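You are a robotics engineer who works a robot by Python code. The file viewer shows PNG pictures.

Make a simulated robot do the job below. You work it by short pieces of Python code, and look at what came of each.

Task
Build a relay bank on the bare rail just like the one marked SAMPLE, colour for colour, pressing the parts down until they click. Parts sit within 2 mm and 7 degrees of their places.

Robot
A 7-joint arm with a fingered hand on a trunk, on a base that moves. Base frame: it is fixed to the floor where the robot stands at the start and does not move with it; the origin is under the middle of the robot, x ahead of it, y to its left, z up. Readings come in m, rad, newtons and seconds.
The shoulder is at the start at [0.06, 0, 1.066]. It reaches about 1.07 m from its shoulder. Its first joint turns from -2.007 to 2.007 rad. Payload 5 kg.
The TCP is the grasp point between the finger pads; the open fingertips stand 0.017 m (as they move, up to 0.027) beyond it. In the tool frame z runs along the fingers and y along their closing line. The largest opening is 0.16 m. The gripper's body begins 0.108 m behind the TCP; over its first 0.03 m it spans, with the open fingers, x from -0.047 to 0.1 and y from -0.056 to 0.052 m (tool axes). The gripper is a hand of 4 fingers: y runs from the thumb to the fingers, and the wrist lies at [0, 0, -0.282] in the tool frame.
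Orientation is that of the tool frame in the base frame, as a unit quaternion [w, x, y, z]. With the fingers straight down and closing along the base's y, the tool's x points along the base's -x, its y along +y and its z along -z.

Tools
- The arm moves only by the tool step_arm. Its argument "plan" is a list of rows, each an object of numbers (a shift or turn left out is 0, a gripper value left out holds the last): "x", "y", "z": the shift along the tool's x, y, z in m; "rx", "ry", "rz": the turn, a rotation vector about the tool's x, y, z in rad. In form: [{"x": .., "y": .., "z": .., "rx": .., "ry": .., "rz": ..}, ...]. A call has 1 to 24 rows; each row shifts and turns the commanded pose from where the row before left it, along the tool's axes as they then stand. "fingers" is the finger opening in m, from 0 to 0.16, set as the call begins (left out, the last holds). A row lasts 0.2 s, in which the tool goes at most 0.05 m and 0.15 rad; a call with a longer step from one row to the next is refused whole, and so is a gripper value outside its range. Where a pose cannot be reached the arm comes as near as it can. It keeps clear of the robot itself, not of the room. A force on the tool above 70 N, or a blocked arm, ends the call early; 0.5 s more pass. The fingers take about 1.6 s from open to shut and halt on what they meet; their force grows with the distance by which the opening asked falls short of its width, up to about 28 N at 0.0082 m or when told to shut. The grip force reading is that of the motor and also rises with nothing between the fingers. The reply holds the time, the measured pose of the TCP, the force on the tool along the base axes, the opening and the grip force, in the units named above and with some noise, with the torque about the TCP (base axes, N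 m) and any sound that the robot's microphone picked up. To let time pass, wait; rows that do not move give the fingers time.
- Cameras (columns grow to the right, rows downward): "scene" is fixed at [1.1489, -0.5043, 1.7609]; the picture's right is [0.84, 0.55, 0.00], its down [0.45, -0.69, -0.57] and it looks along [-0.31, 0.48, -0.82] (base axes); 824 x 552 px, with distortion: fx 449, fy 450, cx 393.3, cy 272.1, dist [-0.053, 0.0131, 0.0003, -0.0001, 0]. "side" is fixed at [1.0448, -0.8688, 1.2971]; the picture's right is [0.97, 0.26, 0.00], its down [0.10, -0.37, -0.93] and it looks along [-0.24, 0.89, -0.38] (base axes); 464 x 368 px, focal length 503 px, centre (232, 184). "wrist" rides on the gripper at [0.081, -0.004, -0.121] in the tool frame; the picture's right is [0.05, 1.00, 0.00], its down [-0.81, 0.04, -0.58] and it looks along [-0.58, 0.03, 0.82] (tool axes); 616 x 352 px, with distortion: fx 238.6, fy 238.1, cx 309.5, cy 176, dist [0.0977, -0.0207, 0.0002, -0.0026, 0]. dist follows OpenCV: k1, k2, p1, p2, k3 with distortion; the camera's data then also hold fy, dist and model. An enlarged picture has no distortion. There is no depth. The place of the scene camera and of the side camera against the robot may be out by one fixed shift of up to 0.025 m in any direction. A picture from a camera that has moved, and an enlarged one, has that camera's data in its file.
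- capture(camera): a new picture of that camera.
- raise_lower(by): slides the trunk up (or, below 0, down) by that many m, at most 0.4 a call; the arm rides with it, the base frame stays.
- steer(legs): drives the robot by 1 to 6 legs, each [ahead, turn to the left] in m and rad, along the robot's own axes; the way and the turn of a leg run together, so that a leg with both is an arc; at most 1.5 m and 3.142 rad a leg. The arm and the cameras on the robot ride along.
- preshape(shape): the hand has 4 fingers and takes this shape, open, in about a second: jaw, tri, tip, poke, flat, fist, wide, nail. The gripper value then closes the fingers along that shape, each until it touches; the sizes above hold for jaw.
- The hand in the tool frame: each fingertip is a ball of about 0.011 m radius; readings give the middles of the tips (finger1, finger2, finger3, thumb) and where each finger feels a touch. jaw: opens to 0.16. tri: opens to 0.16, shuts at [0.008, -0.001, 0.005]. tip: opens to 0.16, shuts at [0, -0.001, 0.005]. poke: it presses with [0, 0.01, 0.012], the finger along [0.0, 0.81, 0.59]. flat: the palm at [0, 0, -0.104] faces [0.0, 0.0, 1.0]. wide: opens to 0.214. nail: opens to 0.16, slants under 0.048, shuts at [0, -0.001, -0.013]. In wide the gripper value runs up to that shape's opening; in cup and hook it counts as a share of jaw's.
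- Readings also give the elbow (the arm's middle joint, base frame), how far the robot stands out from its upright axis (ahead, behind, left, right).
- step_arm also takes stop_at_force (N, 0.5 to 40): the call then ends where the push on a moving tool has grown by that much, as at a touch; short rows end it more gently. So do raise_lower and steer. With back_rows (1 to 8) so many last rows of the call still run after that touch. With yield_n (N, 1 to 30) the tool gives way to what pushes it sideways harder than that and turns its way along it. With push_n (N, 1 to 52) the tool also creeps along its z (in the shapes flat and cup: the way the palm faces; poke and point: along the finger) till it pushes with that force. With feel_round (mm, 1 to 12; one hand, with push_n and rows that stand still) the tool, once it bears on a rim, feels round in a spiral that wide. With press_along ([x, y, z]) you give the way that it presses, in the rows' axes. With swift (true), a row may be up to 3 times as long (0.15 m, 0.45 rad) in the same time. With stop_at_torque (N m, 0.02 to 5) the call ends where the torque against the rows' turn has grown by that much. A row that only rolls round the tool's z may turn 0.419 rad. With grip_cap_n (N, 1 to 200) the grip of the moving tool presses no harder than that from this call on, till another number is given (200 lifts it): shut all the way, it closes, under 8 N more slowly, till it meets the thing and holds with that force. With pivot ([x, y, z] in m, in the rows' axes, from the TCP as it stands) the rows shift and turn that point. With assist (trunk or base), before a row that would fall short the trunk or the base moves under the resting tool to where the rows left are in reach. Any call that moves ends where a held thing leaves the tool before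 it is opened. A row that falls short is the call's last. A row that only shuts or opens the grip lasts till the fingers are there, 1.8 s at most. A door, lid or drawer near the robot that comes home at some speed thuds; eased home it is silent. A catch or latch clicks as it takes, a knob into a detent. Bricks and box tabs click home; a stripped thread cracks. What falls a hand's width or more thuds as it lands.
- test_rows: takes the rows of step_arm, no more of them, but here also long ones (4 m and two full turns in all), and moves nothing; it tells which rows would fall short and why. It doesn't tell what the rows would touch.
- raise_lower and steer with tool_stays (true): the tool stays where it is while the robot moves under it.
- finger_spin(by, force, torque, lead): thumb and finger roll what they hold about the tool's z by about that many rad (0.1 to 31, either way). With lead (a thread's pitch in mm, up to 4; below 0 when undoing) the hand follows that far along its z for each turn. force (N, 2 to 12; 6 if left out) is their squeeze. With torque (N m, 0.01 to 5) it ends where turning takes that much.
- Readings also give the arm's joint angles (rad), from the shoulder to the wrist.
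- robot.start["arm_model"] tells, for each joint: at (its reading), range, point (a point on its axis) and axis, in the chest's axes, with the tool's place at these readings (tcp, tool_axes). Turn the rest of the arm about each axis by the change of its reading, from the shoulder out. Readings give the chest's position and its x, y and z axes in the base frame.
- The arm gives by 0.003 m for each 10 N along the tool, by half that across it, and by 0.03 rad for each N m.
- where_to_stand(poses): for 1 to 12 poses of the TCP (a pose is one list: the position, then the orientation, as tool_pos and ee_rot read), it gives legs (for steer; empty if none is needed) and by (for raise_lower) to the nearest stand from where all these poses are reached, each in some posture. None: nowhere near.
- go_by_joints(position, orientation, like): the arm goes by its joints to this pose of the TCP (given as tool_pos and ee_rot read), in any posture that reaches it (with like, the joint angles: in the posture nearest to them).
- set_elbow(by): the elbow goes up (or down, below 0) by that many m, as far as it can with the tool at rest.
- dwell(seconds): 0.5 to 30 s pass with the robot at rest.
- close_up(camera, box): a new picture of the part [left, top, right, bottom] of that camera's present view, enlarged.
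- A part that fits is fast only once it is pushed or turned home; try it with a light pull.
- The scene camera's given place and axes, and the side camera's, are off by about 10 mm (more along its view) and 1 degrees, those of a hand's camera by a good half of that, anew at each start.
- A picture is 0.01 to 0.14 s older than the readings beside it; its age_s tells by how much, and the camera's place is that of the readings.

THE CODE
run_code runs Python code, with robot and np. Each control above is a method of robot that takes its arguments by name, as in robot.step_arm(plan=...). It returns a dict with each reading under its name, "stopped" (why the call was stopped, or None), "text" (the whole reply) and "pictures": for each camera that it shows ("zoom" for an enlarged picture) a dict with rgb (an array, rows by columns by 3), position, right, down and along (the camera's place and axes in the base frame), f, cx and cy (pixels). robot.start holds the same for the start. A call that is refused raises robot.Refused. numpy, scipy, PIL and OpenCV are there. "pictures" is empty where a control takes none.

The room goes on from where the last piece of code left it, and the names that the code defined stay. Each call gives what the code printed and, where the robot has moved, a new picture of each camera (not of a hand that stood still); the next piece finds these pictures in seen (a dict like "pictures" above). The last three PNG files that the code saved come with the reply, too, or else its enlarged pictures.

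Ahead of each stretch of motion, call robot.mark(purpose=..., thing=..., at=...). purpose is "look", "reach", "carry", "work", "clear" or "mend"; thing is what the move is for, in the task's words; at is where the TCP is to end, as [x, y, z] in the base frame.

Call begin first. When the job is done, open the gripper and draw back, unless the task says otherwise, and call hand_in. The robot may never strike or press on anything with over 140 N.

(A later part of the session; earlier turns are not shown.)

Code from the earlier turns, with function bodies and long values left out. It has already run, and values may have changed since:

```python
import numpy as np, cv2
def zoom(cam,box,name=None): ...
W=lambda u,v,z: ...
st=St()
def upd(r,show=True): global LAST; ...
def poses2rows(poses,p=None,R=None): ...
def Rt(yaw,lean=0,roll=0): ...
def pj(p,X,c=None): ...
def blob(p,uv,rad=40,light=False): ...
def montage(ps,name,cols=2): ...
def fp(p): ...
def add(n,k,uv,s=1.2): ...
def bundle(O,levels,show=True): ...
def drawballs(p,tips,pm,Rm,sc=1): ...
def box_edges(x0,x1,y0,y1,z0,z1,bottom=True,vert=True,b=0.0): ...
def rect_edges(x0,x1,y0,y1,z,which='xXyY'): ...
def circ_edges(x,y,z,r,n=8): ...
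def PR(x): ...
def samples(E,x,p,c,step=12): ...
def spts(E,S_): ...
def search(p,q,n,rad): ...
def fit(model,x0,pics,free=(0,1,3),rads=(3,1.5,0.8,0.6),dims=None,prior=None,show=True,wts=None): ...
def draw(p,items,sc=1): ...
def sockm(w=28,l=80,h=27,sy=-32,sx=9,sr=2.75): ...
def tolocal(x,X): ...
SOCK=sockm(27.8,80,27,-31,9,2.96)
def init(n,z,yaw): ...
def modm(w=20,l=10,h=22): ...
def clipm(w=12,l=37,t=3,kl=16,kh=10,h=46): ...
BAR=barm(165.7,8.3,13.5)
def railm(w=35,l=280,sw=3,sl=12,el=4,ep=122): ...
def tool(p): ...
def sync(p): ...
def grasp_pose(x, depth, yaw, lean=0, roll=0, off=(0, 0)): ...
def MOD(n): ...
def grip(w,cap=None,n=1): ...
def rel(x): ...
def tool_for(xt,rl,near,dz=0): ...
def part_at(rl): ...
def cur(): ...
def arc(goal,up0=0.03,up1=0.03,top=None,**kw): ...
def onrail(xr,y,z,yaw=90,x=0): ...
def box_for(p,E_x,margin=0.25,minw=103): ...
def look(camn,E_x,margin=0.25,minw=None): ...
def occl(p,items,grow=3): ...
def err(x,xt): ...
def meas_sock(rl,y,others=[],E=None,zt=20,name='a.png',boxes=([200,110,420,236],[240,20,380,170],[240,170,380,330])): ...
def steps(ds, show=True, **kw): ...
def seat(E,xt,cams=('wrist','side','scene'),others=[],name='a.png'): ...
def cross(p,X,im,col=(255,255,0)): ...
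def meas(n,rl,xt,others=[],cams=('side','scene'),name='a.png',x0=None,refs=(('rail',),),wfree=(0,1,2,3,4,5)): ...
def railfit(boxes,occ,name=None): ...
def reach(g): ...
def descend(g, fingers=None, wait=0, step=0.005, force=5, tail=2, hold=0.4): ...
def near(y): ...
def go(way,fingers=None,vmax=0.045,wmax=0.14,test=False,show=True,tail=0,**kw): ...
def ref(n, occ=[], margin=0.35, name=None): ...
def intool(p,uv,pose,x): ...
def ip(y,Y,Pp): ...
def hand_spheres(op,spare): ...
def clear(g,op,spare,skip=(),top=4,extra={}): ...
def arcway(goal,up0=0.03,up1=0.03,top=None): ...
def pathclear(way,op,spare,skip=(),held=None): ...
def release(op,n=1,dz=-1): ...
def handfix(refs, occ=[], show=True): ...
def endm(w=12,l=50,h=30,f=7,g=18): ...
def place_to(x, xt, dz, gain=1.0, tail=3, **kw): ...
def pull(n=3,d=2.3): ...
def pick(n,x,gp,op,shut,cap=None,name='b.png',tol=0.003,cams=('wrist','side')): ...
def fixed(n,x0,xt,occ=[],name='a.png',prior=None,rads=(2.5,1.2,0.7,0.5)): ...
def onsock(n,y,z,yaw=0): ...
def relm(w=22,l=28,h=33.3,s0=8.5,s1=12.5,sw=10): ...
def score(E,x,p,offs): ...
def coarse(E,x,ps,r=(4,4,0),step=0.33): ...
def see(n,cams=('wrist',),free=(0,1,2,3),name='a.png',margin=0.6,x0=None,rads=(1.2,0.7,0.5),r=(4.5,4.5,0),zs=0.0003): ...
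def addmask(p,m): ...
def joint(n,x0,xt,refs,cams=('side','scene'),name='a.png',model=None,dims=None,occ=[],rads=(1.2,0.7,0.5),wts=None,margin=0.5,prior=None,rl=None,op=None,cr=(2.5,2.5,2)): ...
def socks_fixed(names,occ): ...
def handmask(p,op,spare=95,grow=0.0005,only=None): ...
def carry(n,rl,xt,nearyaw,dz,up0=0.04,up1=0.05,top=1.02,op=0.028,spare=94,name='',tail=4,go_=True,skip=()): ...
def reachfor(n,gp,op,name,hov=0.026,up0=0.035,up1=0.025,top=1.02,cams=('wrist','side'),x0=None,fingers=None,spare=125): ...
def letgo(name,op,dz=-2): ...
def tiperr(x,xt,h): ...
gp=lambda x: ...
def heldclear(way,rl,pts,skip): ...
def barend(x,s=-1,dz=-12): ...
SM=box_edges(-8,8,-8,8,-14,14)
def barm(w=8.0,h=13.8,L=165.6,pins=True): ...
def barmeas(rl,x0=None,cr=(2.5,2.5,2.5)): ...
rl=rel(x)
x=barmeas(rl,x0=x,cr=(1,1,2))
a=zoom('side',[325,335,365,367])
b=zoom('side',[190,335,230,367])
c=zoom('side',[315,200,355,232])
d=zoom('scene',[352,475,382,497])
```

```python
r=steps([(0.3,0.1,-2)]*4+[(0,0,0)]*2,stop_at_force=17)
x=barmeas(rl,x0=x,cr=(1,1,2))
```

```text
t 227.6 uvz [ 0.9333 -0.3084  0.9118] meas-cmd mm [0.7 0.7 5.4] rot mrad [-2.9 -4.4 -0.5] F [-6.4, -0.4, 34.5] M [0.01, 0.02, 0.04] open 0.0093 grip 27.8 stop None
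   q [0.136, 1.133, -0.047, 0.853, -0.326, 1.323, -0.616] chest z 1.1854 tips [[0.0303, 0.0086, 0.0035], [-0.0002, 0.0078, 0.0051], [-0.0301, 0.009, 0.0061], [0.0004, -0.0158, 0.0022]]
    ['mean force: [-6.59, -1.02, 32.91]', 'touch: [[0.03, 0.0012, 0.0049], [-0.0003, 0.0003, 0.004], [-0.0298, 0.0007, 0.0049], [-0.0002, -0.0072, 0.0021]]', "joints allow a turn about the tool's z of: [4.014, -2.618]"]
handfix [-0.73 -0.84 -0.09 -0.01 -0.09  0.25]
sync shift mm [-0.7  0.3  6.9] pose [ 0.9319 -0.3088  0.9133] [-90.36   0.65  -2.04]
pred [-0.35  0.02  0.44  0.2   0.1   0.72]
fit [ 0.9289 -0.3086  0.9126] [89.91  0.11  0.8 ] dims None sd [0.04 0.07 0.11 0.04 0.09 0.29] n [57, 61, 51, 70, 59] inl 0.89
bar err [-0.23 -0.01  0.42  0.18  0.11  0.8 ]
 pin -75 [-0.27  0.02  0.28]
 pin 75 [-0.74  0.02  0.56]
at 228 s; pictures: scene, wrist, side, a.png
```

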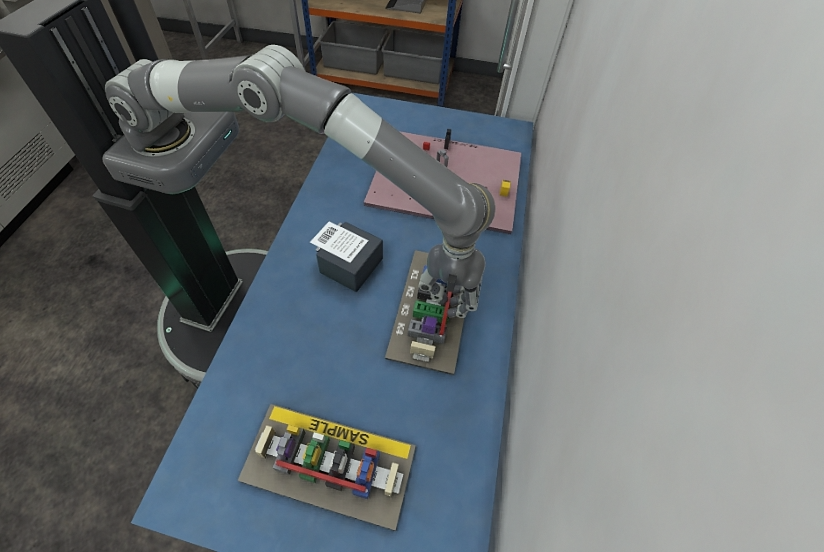

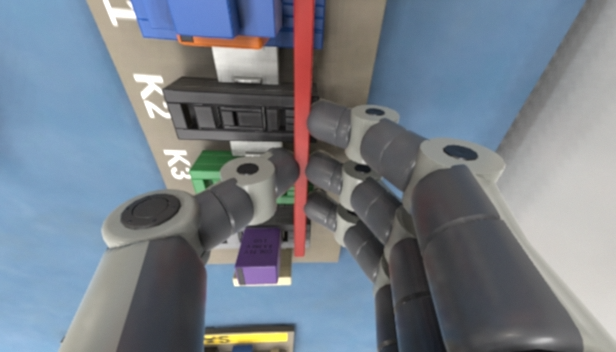

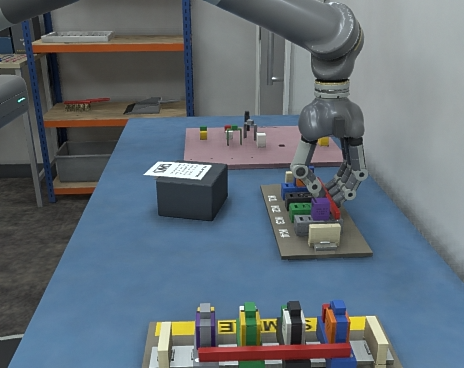

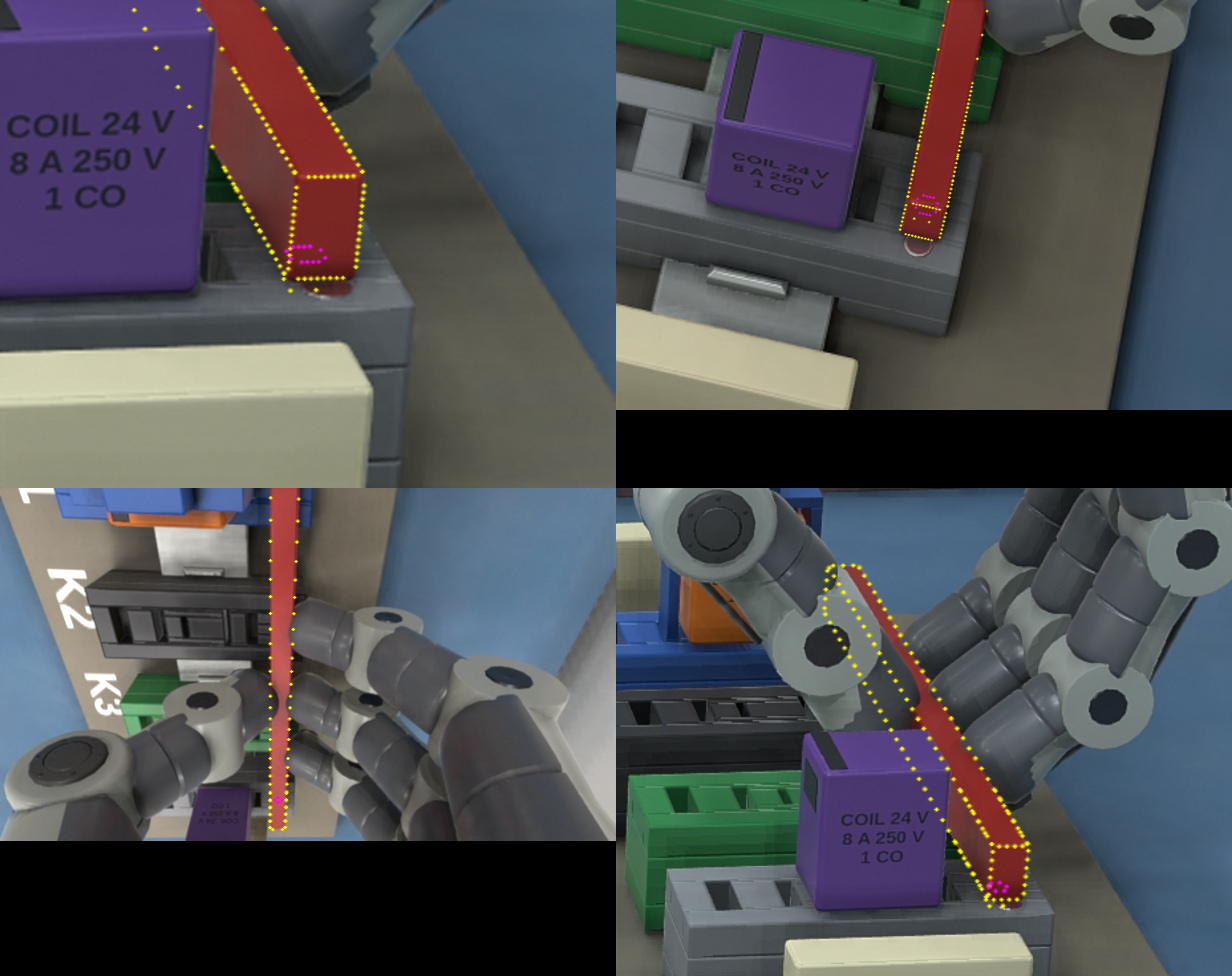

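```python
r=steps([(-0.4,-0.1,5)]*3+[(-0.3,-0.1,4),(0,0,2.5),(0,0,2)]+[(0,0,0)]*3)
x=barmeas(rl,x0=x,cr=(1,1,5))
```

```text
t 229.5 uvz [ 0.9331 -0.3098  0.9164] meas-cmd mm [  2.7  -0.6 -20.4] rot mrad [-2.1 11.4 -1.8] F [0.4, -0.6, -0.4] M [-0.01, 0.0, 0.02] open 0.0086 grip 28.4 stop None
   q [0.136, 1.124, -0.049, 0.853, -0.333, 1.342, -0.625] chest z 1.1856 tips [[0.0304, 0.0096, 0.005], [-0.001, 0.0089, 0.0054], [-0.0301, 0.009, 0.0061], [0.0004, -0.0158, 0.0022]]
    ['mean force: [0.59, 0.06, -0.15]', 'touch: [[0.0302, 0.0016, 0.0057], [0.0005, 0.0012, 0.0055], [-0.0306, 0.0009, 0.0048], [0.0001, -0.0075, 0.0025]]', "joints allow a turn about the tool's z of: [4.014, -2.618]"]
handfix [-0.36 -2.17 -0.77 -0.08 -0.13  0.31]
sync shift mm [  1.9  -1.4 -20.3] pose [ 0.9323 -0.3106  0.9165] [-90.4    0.53  -1.42]
pred [-0.23 -0.01  0.42  0.18  0.11  0.8 ]
fit [ 0.9294 -0.309   0.9151] [89.87  0.14  3.46] dims None sd [0.07 0.07 0.15 0.06 0.12 0.24] n [57, 60, 55, 70, 59] inl 0.89
bar err [ 0.24 -0.49  2.87  0.14  0.14  3.46]
 pin -75 [-0.79 -0.44  2.73]
 pin 75 [-1.14 -0.44  3.07]
at 230 s; pictures: scene, wrist, side, a.png
```

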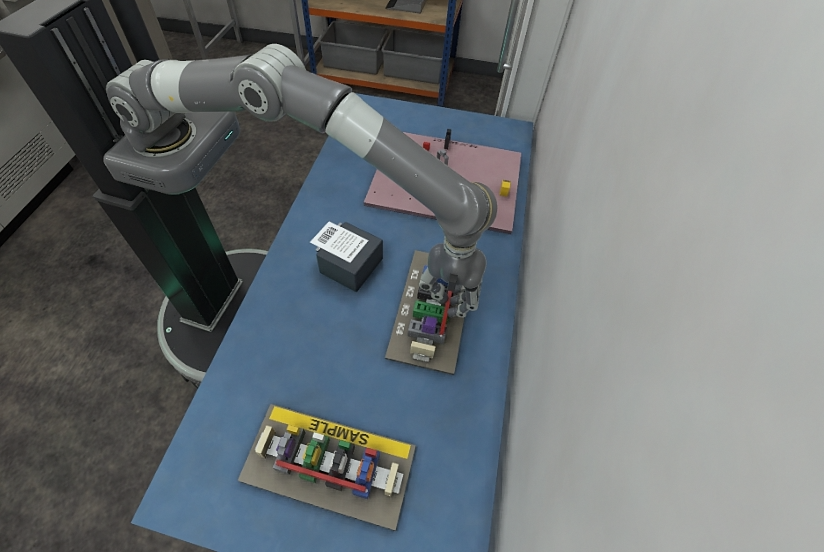

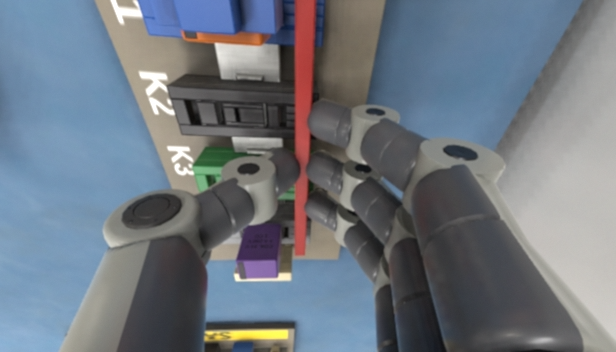

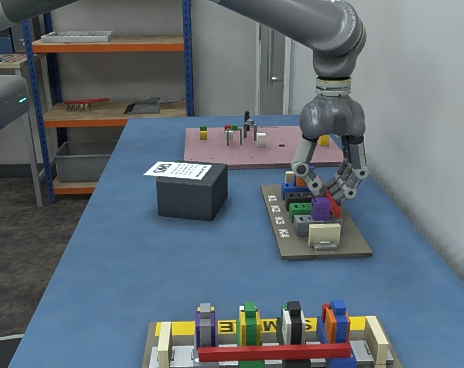

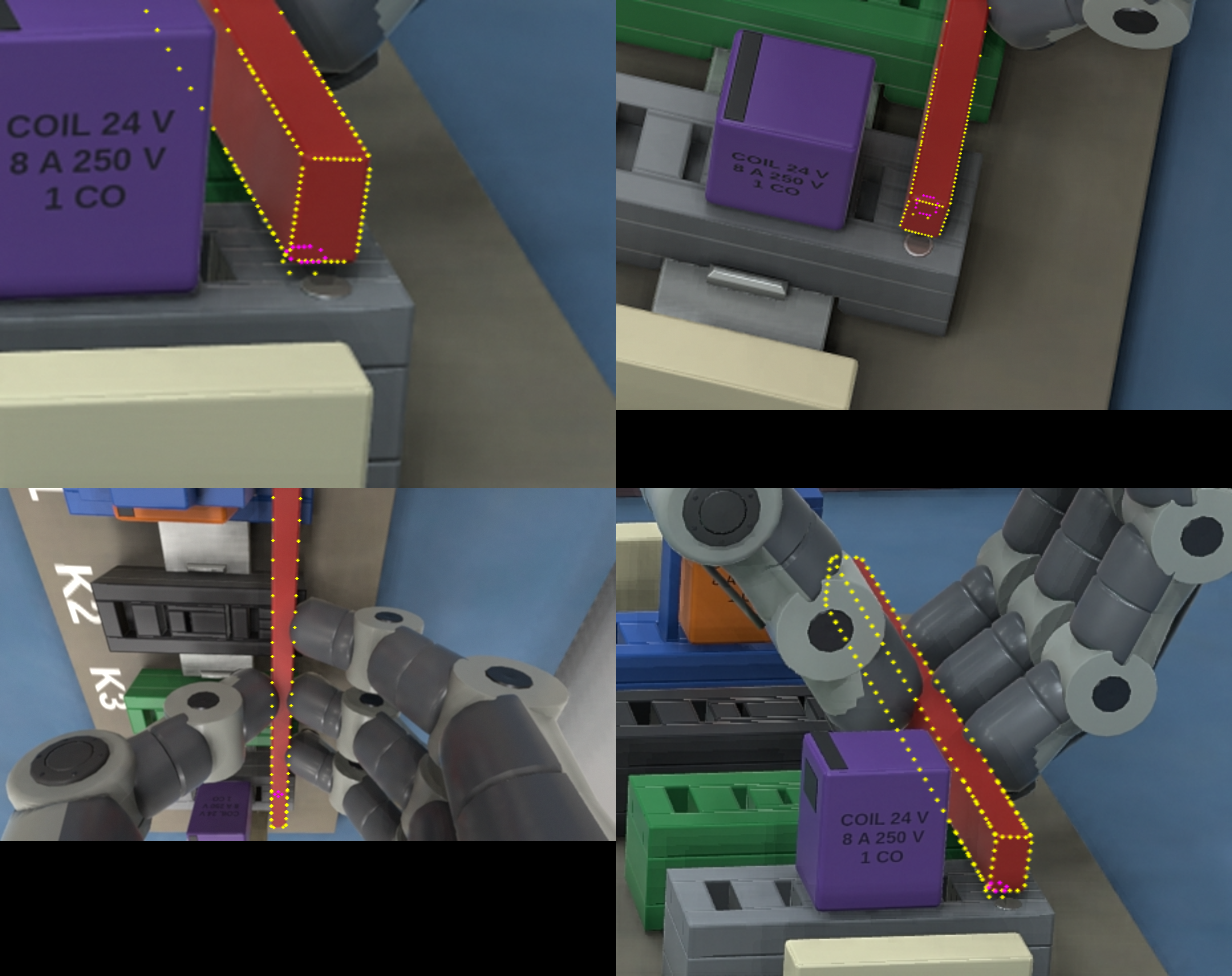

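```python
from scipy.optimize import least_squares
fs=robot.capture(camera='scene')['pictures']['scene']
def backp(p,q,z):
    s=least_squares(lambda y:pj(p,np.array([[y[0],y[1],z]]))[0]-np.array(q),[0.85,-0.6]);return np.r_[s.x,z]
zb=zoom('scene',[255,425,400,515])
a=backp(zb,(129,223),0.912);b=backp(zb,(624,374),0.912);print(a,b,np.linalg.norm(a-b))
d=b-a;xs=np.r_[(a+b)/2,np.degrees(np.arctan2(d[1],d[0])),0,0]
def ends(x): return [look(c,[(SM,barend(x,s,-7))],0.1,minw=45) for c in ('side','scene') for s in (-1,1)]
pe2=ends(xs)
def bsm(w,h,L): 
    return box_edges(-L/2,L/2,-w/2,w/2,-h,0,b=0.4)+[e for s in (-1,1) for e in box_edges(*sorted((s*L/2,s*(L/2-25))),-w/2,w/2,-h,0,b=0.4) if e[0][0]!=e[1][0]]
xs=coarse(bsm(8,13.5,166),xs,pe2,(4,4,4),0.5)
xs,dm=fit(bsm,xs,pe2,free=(0,1,2,3,4,5),rads=(1.5,0.8,0.4),dims=(8,13.5,166))
it=[(bsm(*dm),xs)]
for s in (-1,1):
    k=np.r_[xs[:3]+PR(xs)@np.array([s*75,31,-13.7])/1000,xs[3],0,0]
    pp=[occl(look(c,[(SOCK,k)],0.2),[(BAR,xs)]) for c in ('side','scene')]
    k=fit(SOCK,k,pp,free=(0,1,2,3),rads=(1.5,0.8,0.5));print(s,'bar top in socket frame',np.round((xs[:3]+PR(xs)@np.array([s*0.075,0,0])-k[:3])@PR(k)*1000,2));it.append((SOCK,k))
montage([draw(q,it) for q in pe2],'a.png')
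```

```text
[ 0.6905 -0.7169  0.912 ] [ 0.8534 -0.7214  0.912 ] 0.16297676494762423
fit [ 0.7723 -0.7202  0.9124] [-1.55 -0.28 -0.09] dims [  7.76  14.23 165.48] sd [0.03 0.02 0.02 0.01 0.13 0.01 0.03 0.04 0.05] n [82, 87, 86, 95] inl 0.92
fit [ 0.6982 -0.6874  0.8985] [-1.61  0.    0.  ] dims None sd [0.03 0.11 0.13 0.07] n [61, 45] inl 0.87
-1 bar top in socket frame [ -0.06 -30.85  13.81]
fit [ 0.8479 -0.6916  0.8988] [-1.38  0.    0.  ] dims None sd [0.05 0.09 0.11 0.07] n [57, 62] inl 0.89
1 bar top in socket frame [  0.1  -30.68  13.76]
at 230 s; pictures: a.png
```

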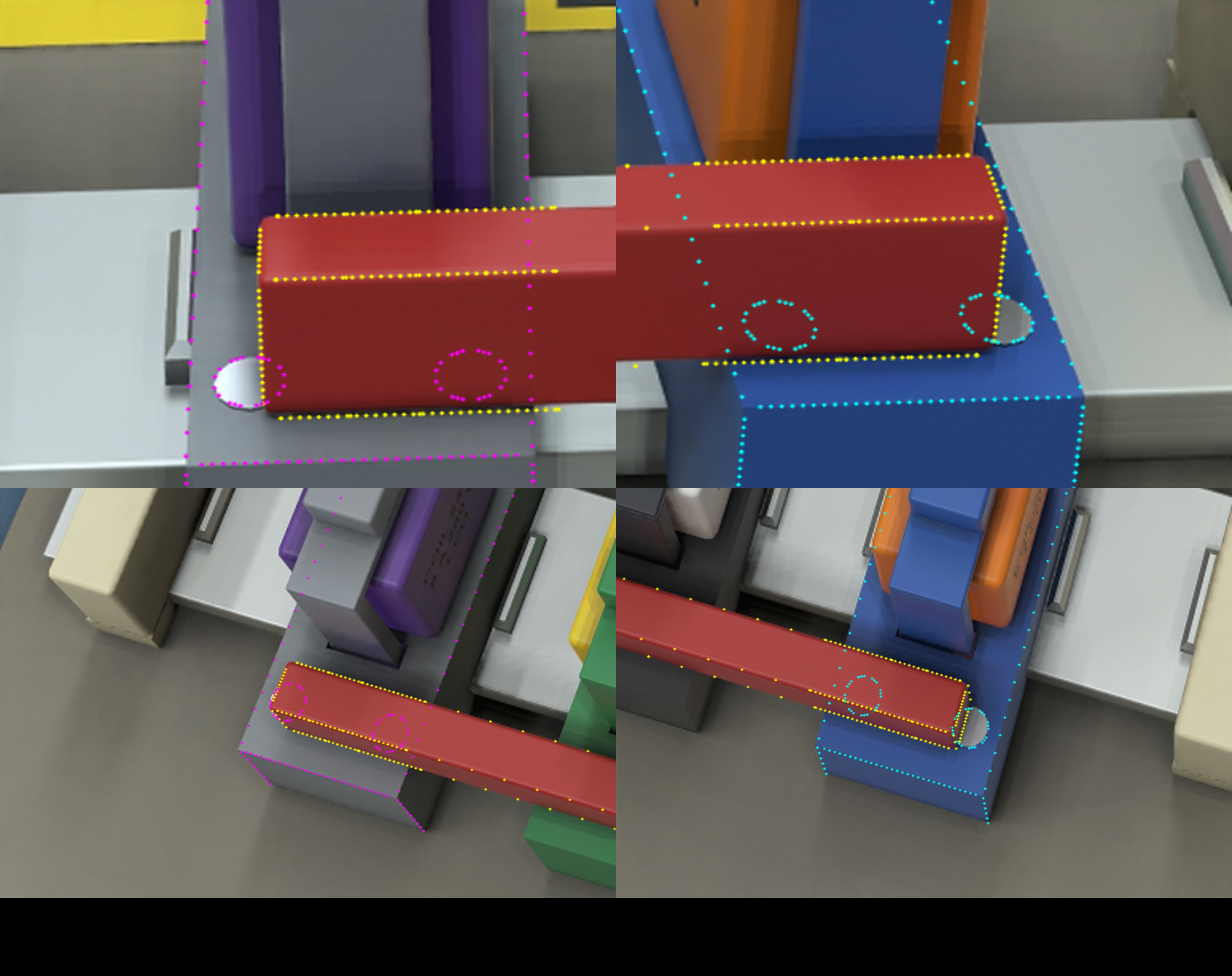

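```python
xt=np.r_[np.mean([onsock(s,-30.85,13.85)[:3] for s in ('sock_blue','sock_black','sock_green','sock_grey')],0),89.73,0,0]
robot.mark(purpose='mend',thing='red bar',at=list(W(xt[0]+0.002,xt[1],xt[2]+0.002)))
rl=rel(x)
c=cur();c[2]+=0.007
xg=xt.copy()
r=go([c,tool_for(xg,rl,st.yaw,0.017)],vmax=0.005,wmax=0.03,tail=4)
x=barmeas(rl)
```

```text
t 231.4 uvz [ 0.932  -0.3088  0.9312] meas-cmd mm [0.2 1.3 0. ] rot mrad [-1.7  5.  -6.7] F [-0.4, 0.0, -0.7] M [0.03, -0.03, 0.02] open 0.0086 grip 28.1 stop None
   q [0.143, 1.044, -0.037, 0.974, -0.293, 1.227, -0.583] chest z 1.1857 tips [[0.0304, 0.0096, 0.005], [-0.001, 0.0089, 0.0054], [-0.0301, 0.009, 0.0061], [0.0004, -0.0158, 0.0022]]
    ['mean force: [0.04, 0.06, -0.24]', 'touch: [[0.0298, 0.0016, 0.0039], [0.0004, 0.001, 0.0047], [-0.0299, 0.0018, 0.0043], [-0.0004, -0.0077, 0.0027]]', "joints allow a turn about the tool's z of: [4.189, -2.618]"]
handfix [-0.34 -0.77 -1.5   0.02  0.09  0.15]
sync shift mm [-0.4  2.1  0. ] pose [ 0.9314 -0.308   0.9312] [-90.86   0.51  -4.5 ]
pred [-0.37  2.14 17.02 -0.29  0.13  0.38]
fit [ 0.9283 -0.3078  0.9297] [89.2  -0.05  0.14] dims None sd [0.04 0.07 0.09 0.03 0.07 0.2 ] n [56, 67, 60, 77, 62] inl 0.85
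bar err [-0.67  0.72 17.1  -0.53 -0.05  0.14]
 pin -75 [-1.41  0.71 17.16]
 pin 75 [-0.03  0.7  17.04]
at 231 s; pictures: scene, wrist, side, a.png
```

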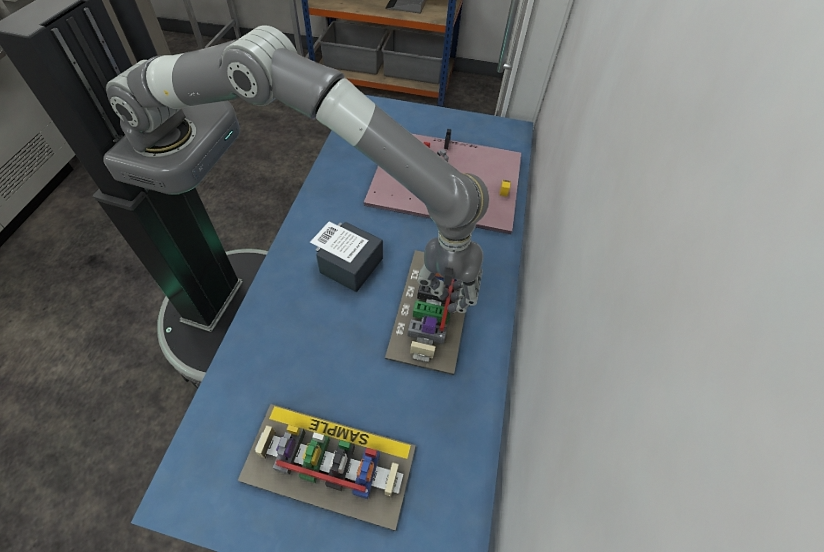

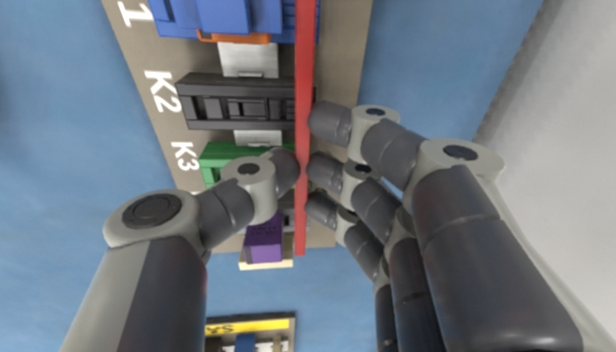

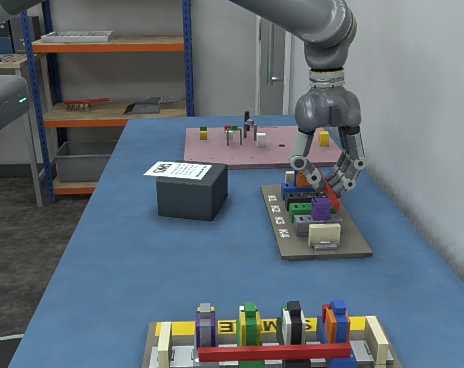

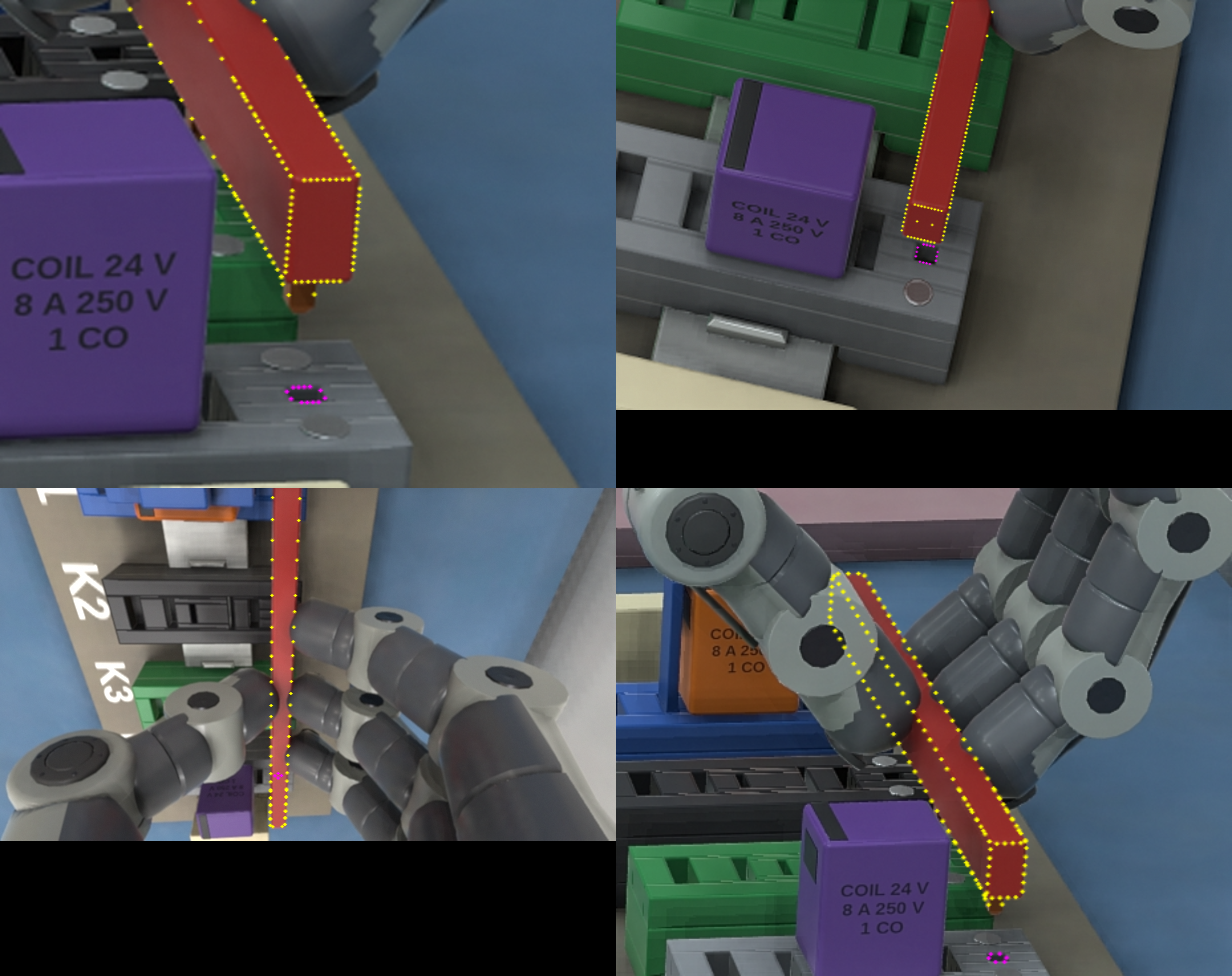

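```python
xg=xt+np.array([-0.0001,0.0005,0,0.1,0,0])
rl=place_to(x,xg,0.0095,gain=1.0,tail=4)
x=barmeas(rl)
```

```text
t 232.9 uvz [ 0.9331 -0.3101  0.9234] meas-cmd mm [ 1.1 -1.9 -0.2] rot mrad [ 1.3 -6.5  6.3] F [0.0, 0.2, -1.2] M [0.01, -0.02, 0.02] open 0.0086 grip 27.5 stop None
   q [0.147, 1.051, -0.03, 0.977, -0.288, 1.206, -0.593] chest z 1.1857 tips [[0.0304, 0.0096, 0.005], [-0.001, 0.0089, 0.0054], [-0.0301, 0.009, 0.0061], [0.0004, -0.0158, 0.0022]]
    ['mean force: [-0.16, -0.38, -0.49]', 'touch: [[0.0301, 0.0013, 0.0041], [0.0004, 0.0015, 0.0051], [-0.0299, 0.0004, 0.005], [0.0001, -0.0072, 0.0038]]', "joints allow a turn about the tool's z of: [4.189, -2.618]"]
handfix [-0.22 -0.24 -1.06 -0.11 -0.12  0.22]
sync shift mm [-0.2 -0.1  0. ] pose [ 0.9318 -0.3083  0.9236] [-90.07   0.49  -4.86]
pred [-0.24  0.36  9.53  0.26 -0.02 -0.23]
fit [ 0.929  -0.3086  0.9223] [90.13  0.1  -0.05] dims None sd [0.06 0.07 0.13 0.05 0.1  0.23] n [56, 66, 58, 76, 61] inl 0.89
bar err [ 0.   -0.01  9.79  0.4   0.1  -0.05]
 pin -75 [0.55 0.03 9.66]
 pin 75 [-0.51  0.03  9.93]
at 233 s; pictures: scene, wrist, side, a.png
```

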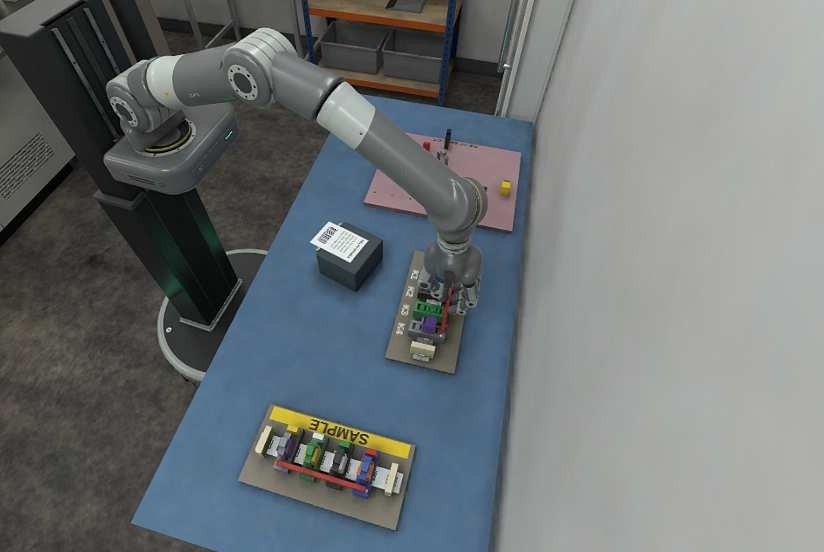

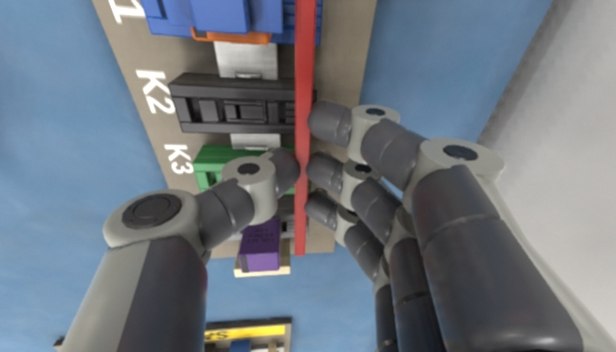

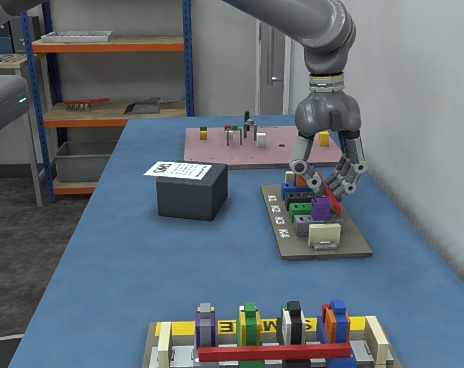

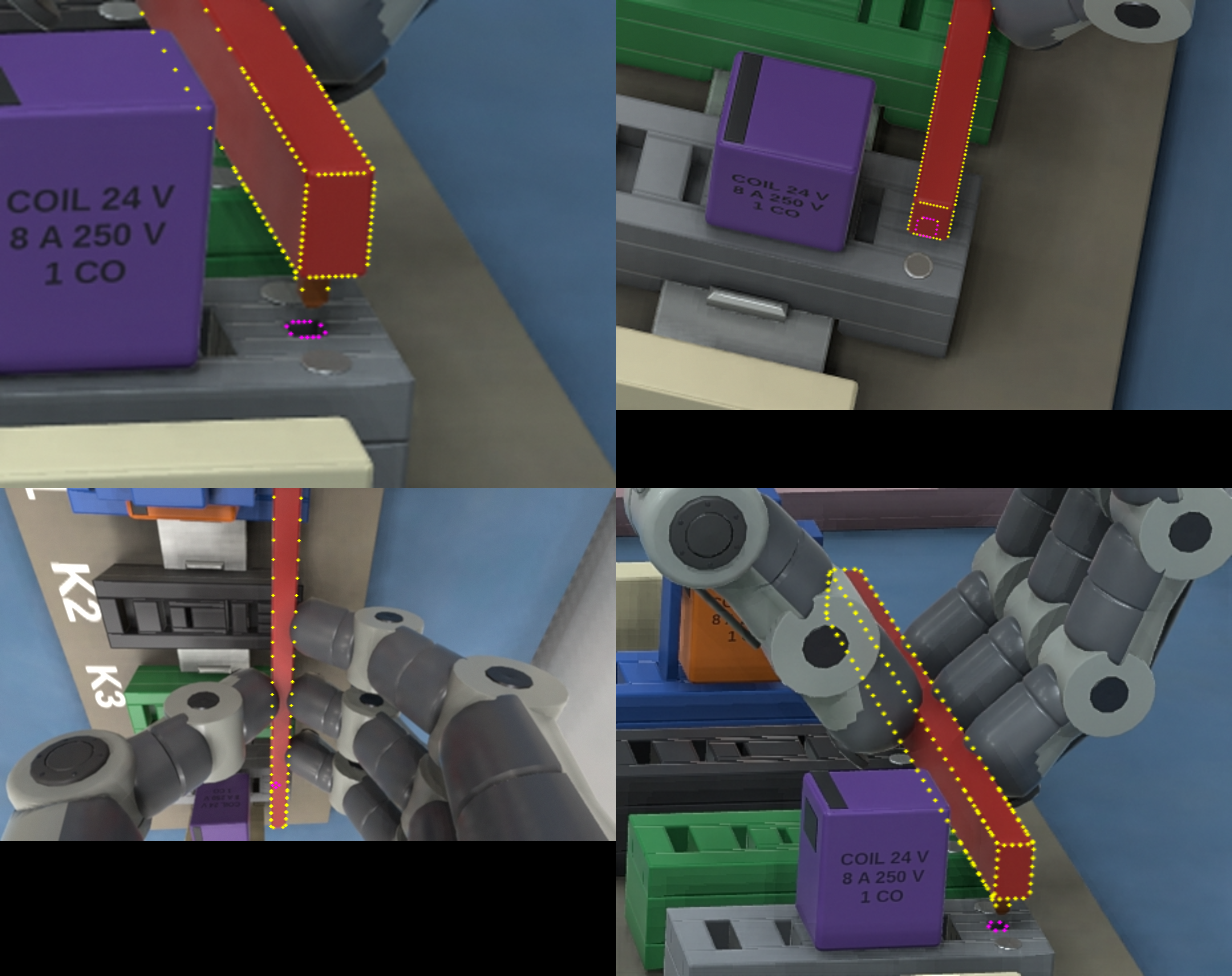

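```python
robot.mark(purpose='work',thing='red bar',at=list(W(xt[0]+0.002,xt[1],xt[2]+0.001)))
rl=rel(x)
c=cur();Q=[];z=0
for i,dz in enumerate([1.2,1.5,2]+[2.3]*9):
    z+=dz;q=c.copy();q[2]-=z/1000;q[3]-=0.22;q[1]+=0.00003*z;q[0]-=0.00003*max(0,z-10);Q.append(q)
ps_=[(W(*q[:3]),Rt(*q[3:])) for q in Q]
r=robot.step_arm(plan=poses2rows(ps_),stop_at_force=30);st.p,st.R=ps_[-1];upd(r)
x=barmeas(rl,x0=xt,cr=(1,1,6))
```

```text
t 235.6 uvz [ 0.9323 -0.3091  0.9124] meas-cmd mm [ 0.9 -1.6 14.2] rot mrad [ 1.4 -8.2  4.5] F [-4.3, -0.3, 26.6] M [-0.05, 0.09, -0.03] open 0.0081 grip 28.3 stop None
   q [0.148, 1.07, -0.028, 0.976, -0.279, 1.18, -0.581] chest z 1.1856 tips [[0.0304, 0.0096, 0.005], [-0.001, 0.0089, 0.0054], [-0.0301, 0.009, 0.0061], [0.0004, -0.0158, 0.0022]]
    ['touch: [[0.0297, 0.0005, 0.0039], [-0.0004, 0.0006, 0.0043], [-0.0303, 0.001, 0.0045], [0.0, -0.0071, 0.0036]]', "joints allow a turn about the tool's z of: [4.189, -2.618]"]
handfix [-0.31 -0.76 -1.55 -0.04 -0.05  0.18]
sync shift mm [ 0.6 -0.9 14.3] pose [ 0.932  -0.3084  0.9125] [-90.08   0.54  -5.33]
pred [0. 0. 0. 0. 0. 0.]
fit [ 0.9296 -0.3081  0.9125] [89.95 -0.02  0.39] dims None sd [0.05 0.07 0.1  0.04 0.08 0.33] n [54, 63, 62, 70, 59] inl 0.93
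bar err [ 0.59  0.42 -0.09  0.22 -0.02  0.39]
 pin -75 [ 0.74  0.42 -0.07]
 pin 75 [ 0.17  0.42 -0.11]
at 236 s; pictures: scene, wrist, side, a.png
```

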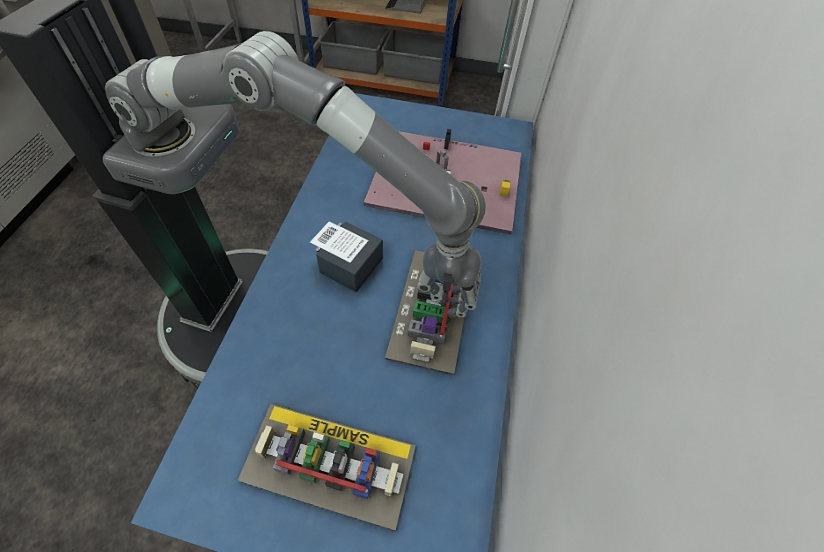

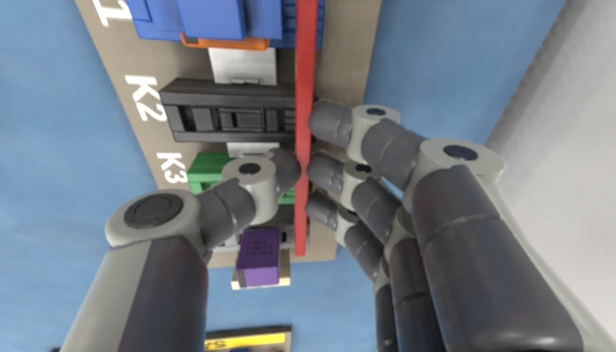

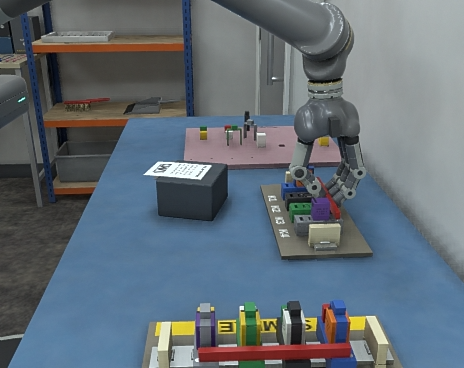

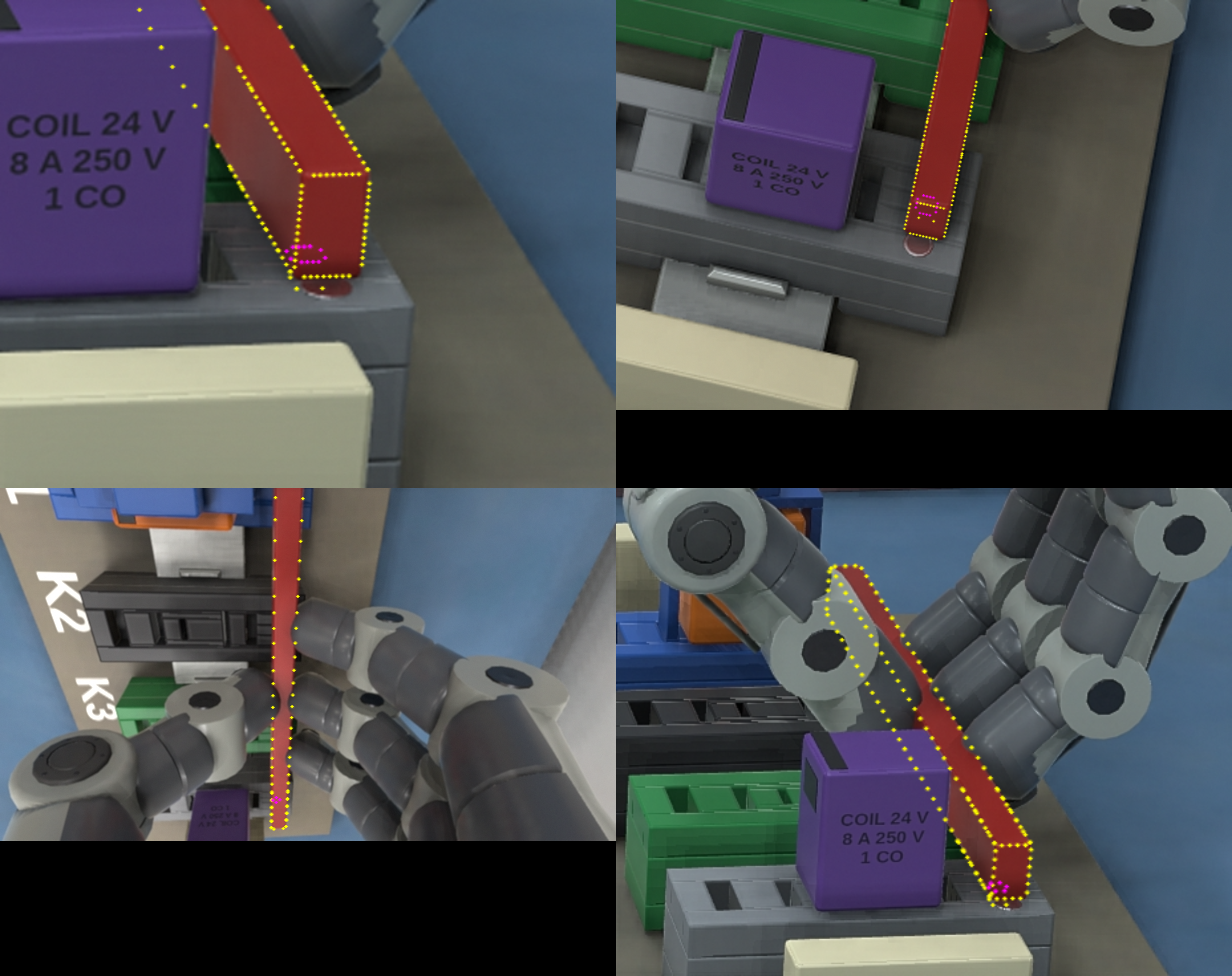

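```python
r=steps([(-0.45,0.05,-2.2)]*6+[(0,0,0)]*2,stop_at_force=24)
x=barmeas(rl,x0=xt,cr=(1,1,2))
```

```text
t 237.4 uvz [ 0.9314 -0.3096  0.9112] meas-cmd mm [ 2.1 -1.5 11.9] rot mrad [  3.2 -12.5   0.8] F [-2.5, -0.4, 43.7] M [0.11, 0.0, -0.03] open 0.0097 grip 27.9 stop None
   q [0.15, 1.063, -0.024, 1.0, -0.269, 1.143, -0.572] chest z 1.1855 tips [[0.0298, 0.0093, 0.0052], [0.0002, 0.0092, 0.0045], [-0.0303, 0.0103, 0.0051], [-0.0004, -0.0141, 0.0009]]
    ['mean force: [-2.55, -1.0, 43.41]', 'touch: [[0.0298, 0.0037, 0.0067], [0.0004, 0.0021, 0.0042], [-0.0298, 0.0024, 0.0061], [-0.0002, -0.0055, 0.0021]]', "joints allow a turn about the tool's z of: [4.189, -2.618]"]
handfix [-0.49 -1.11 -0.82 -0.   -0.17  0.11]
sync shift mm [ 1.2 -0.6 11.4] pose [ 0.9305 -0.3087  0.9107] [-90.05   0.68  -6.11]
pred [0. 0. 0. 0. 0. 0.]
fit [ 0.9296 -0.3081  0.9124] [89.94 -0.06  0.63] dims None sd [0.05 0.07 0.1  0.04 0.08 0.29] n [59, 68, 59, 69, 59] inl 0.92
bar err [ 0.62  0.42 -0.13  0.21 -0.06  0.63]
 pin -75 [ 0.66  0.4  -0.04]
 pin 75 [ 0.12  0.4  -0.21]
at 237 s; pictures: scene, wrist, side, a.png
```

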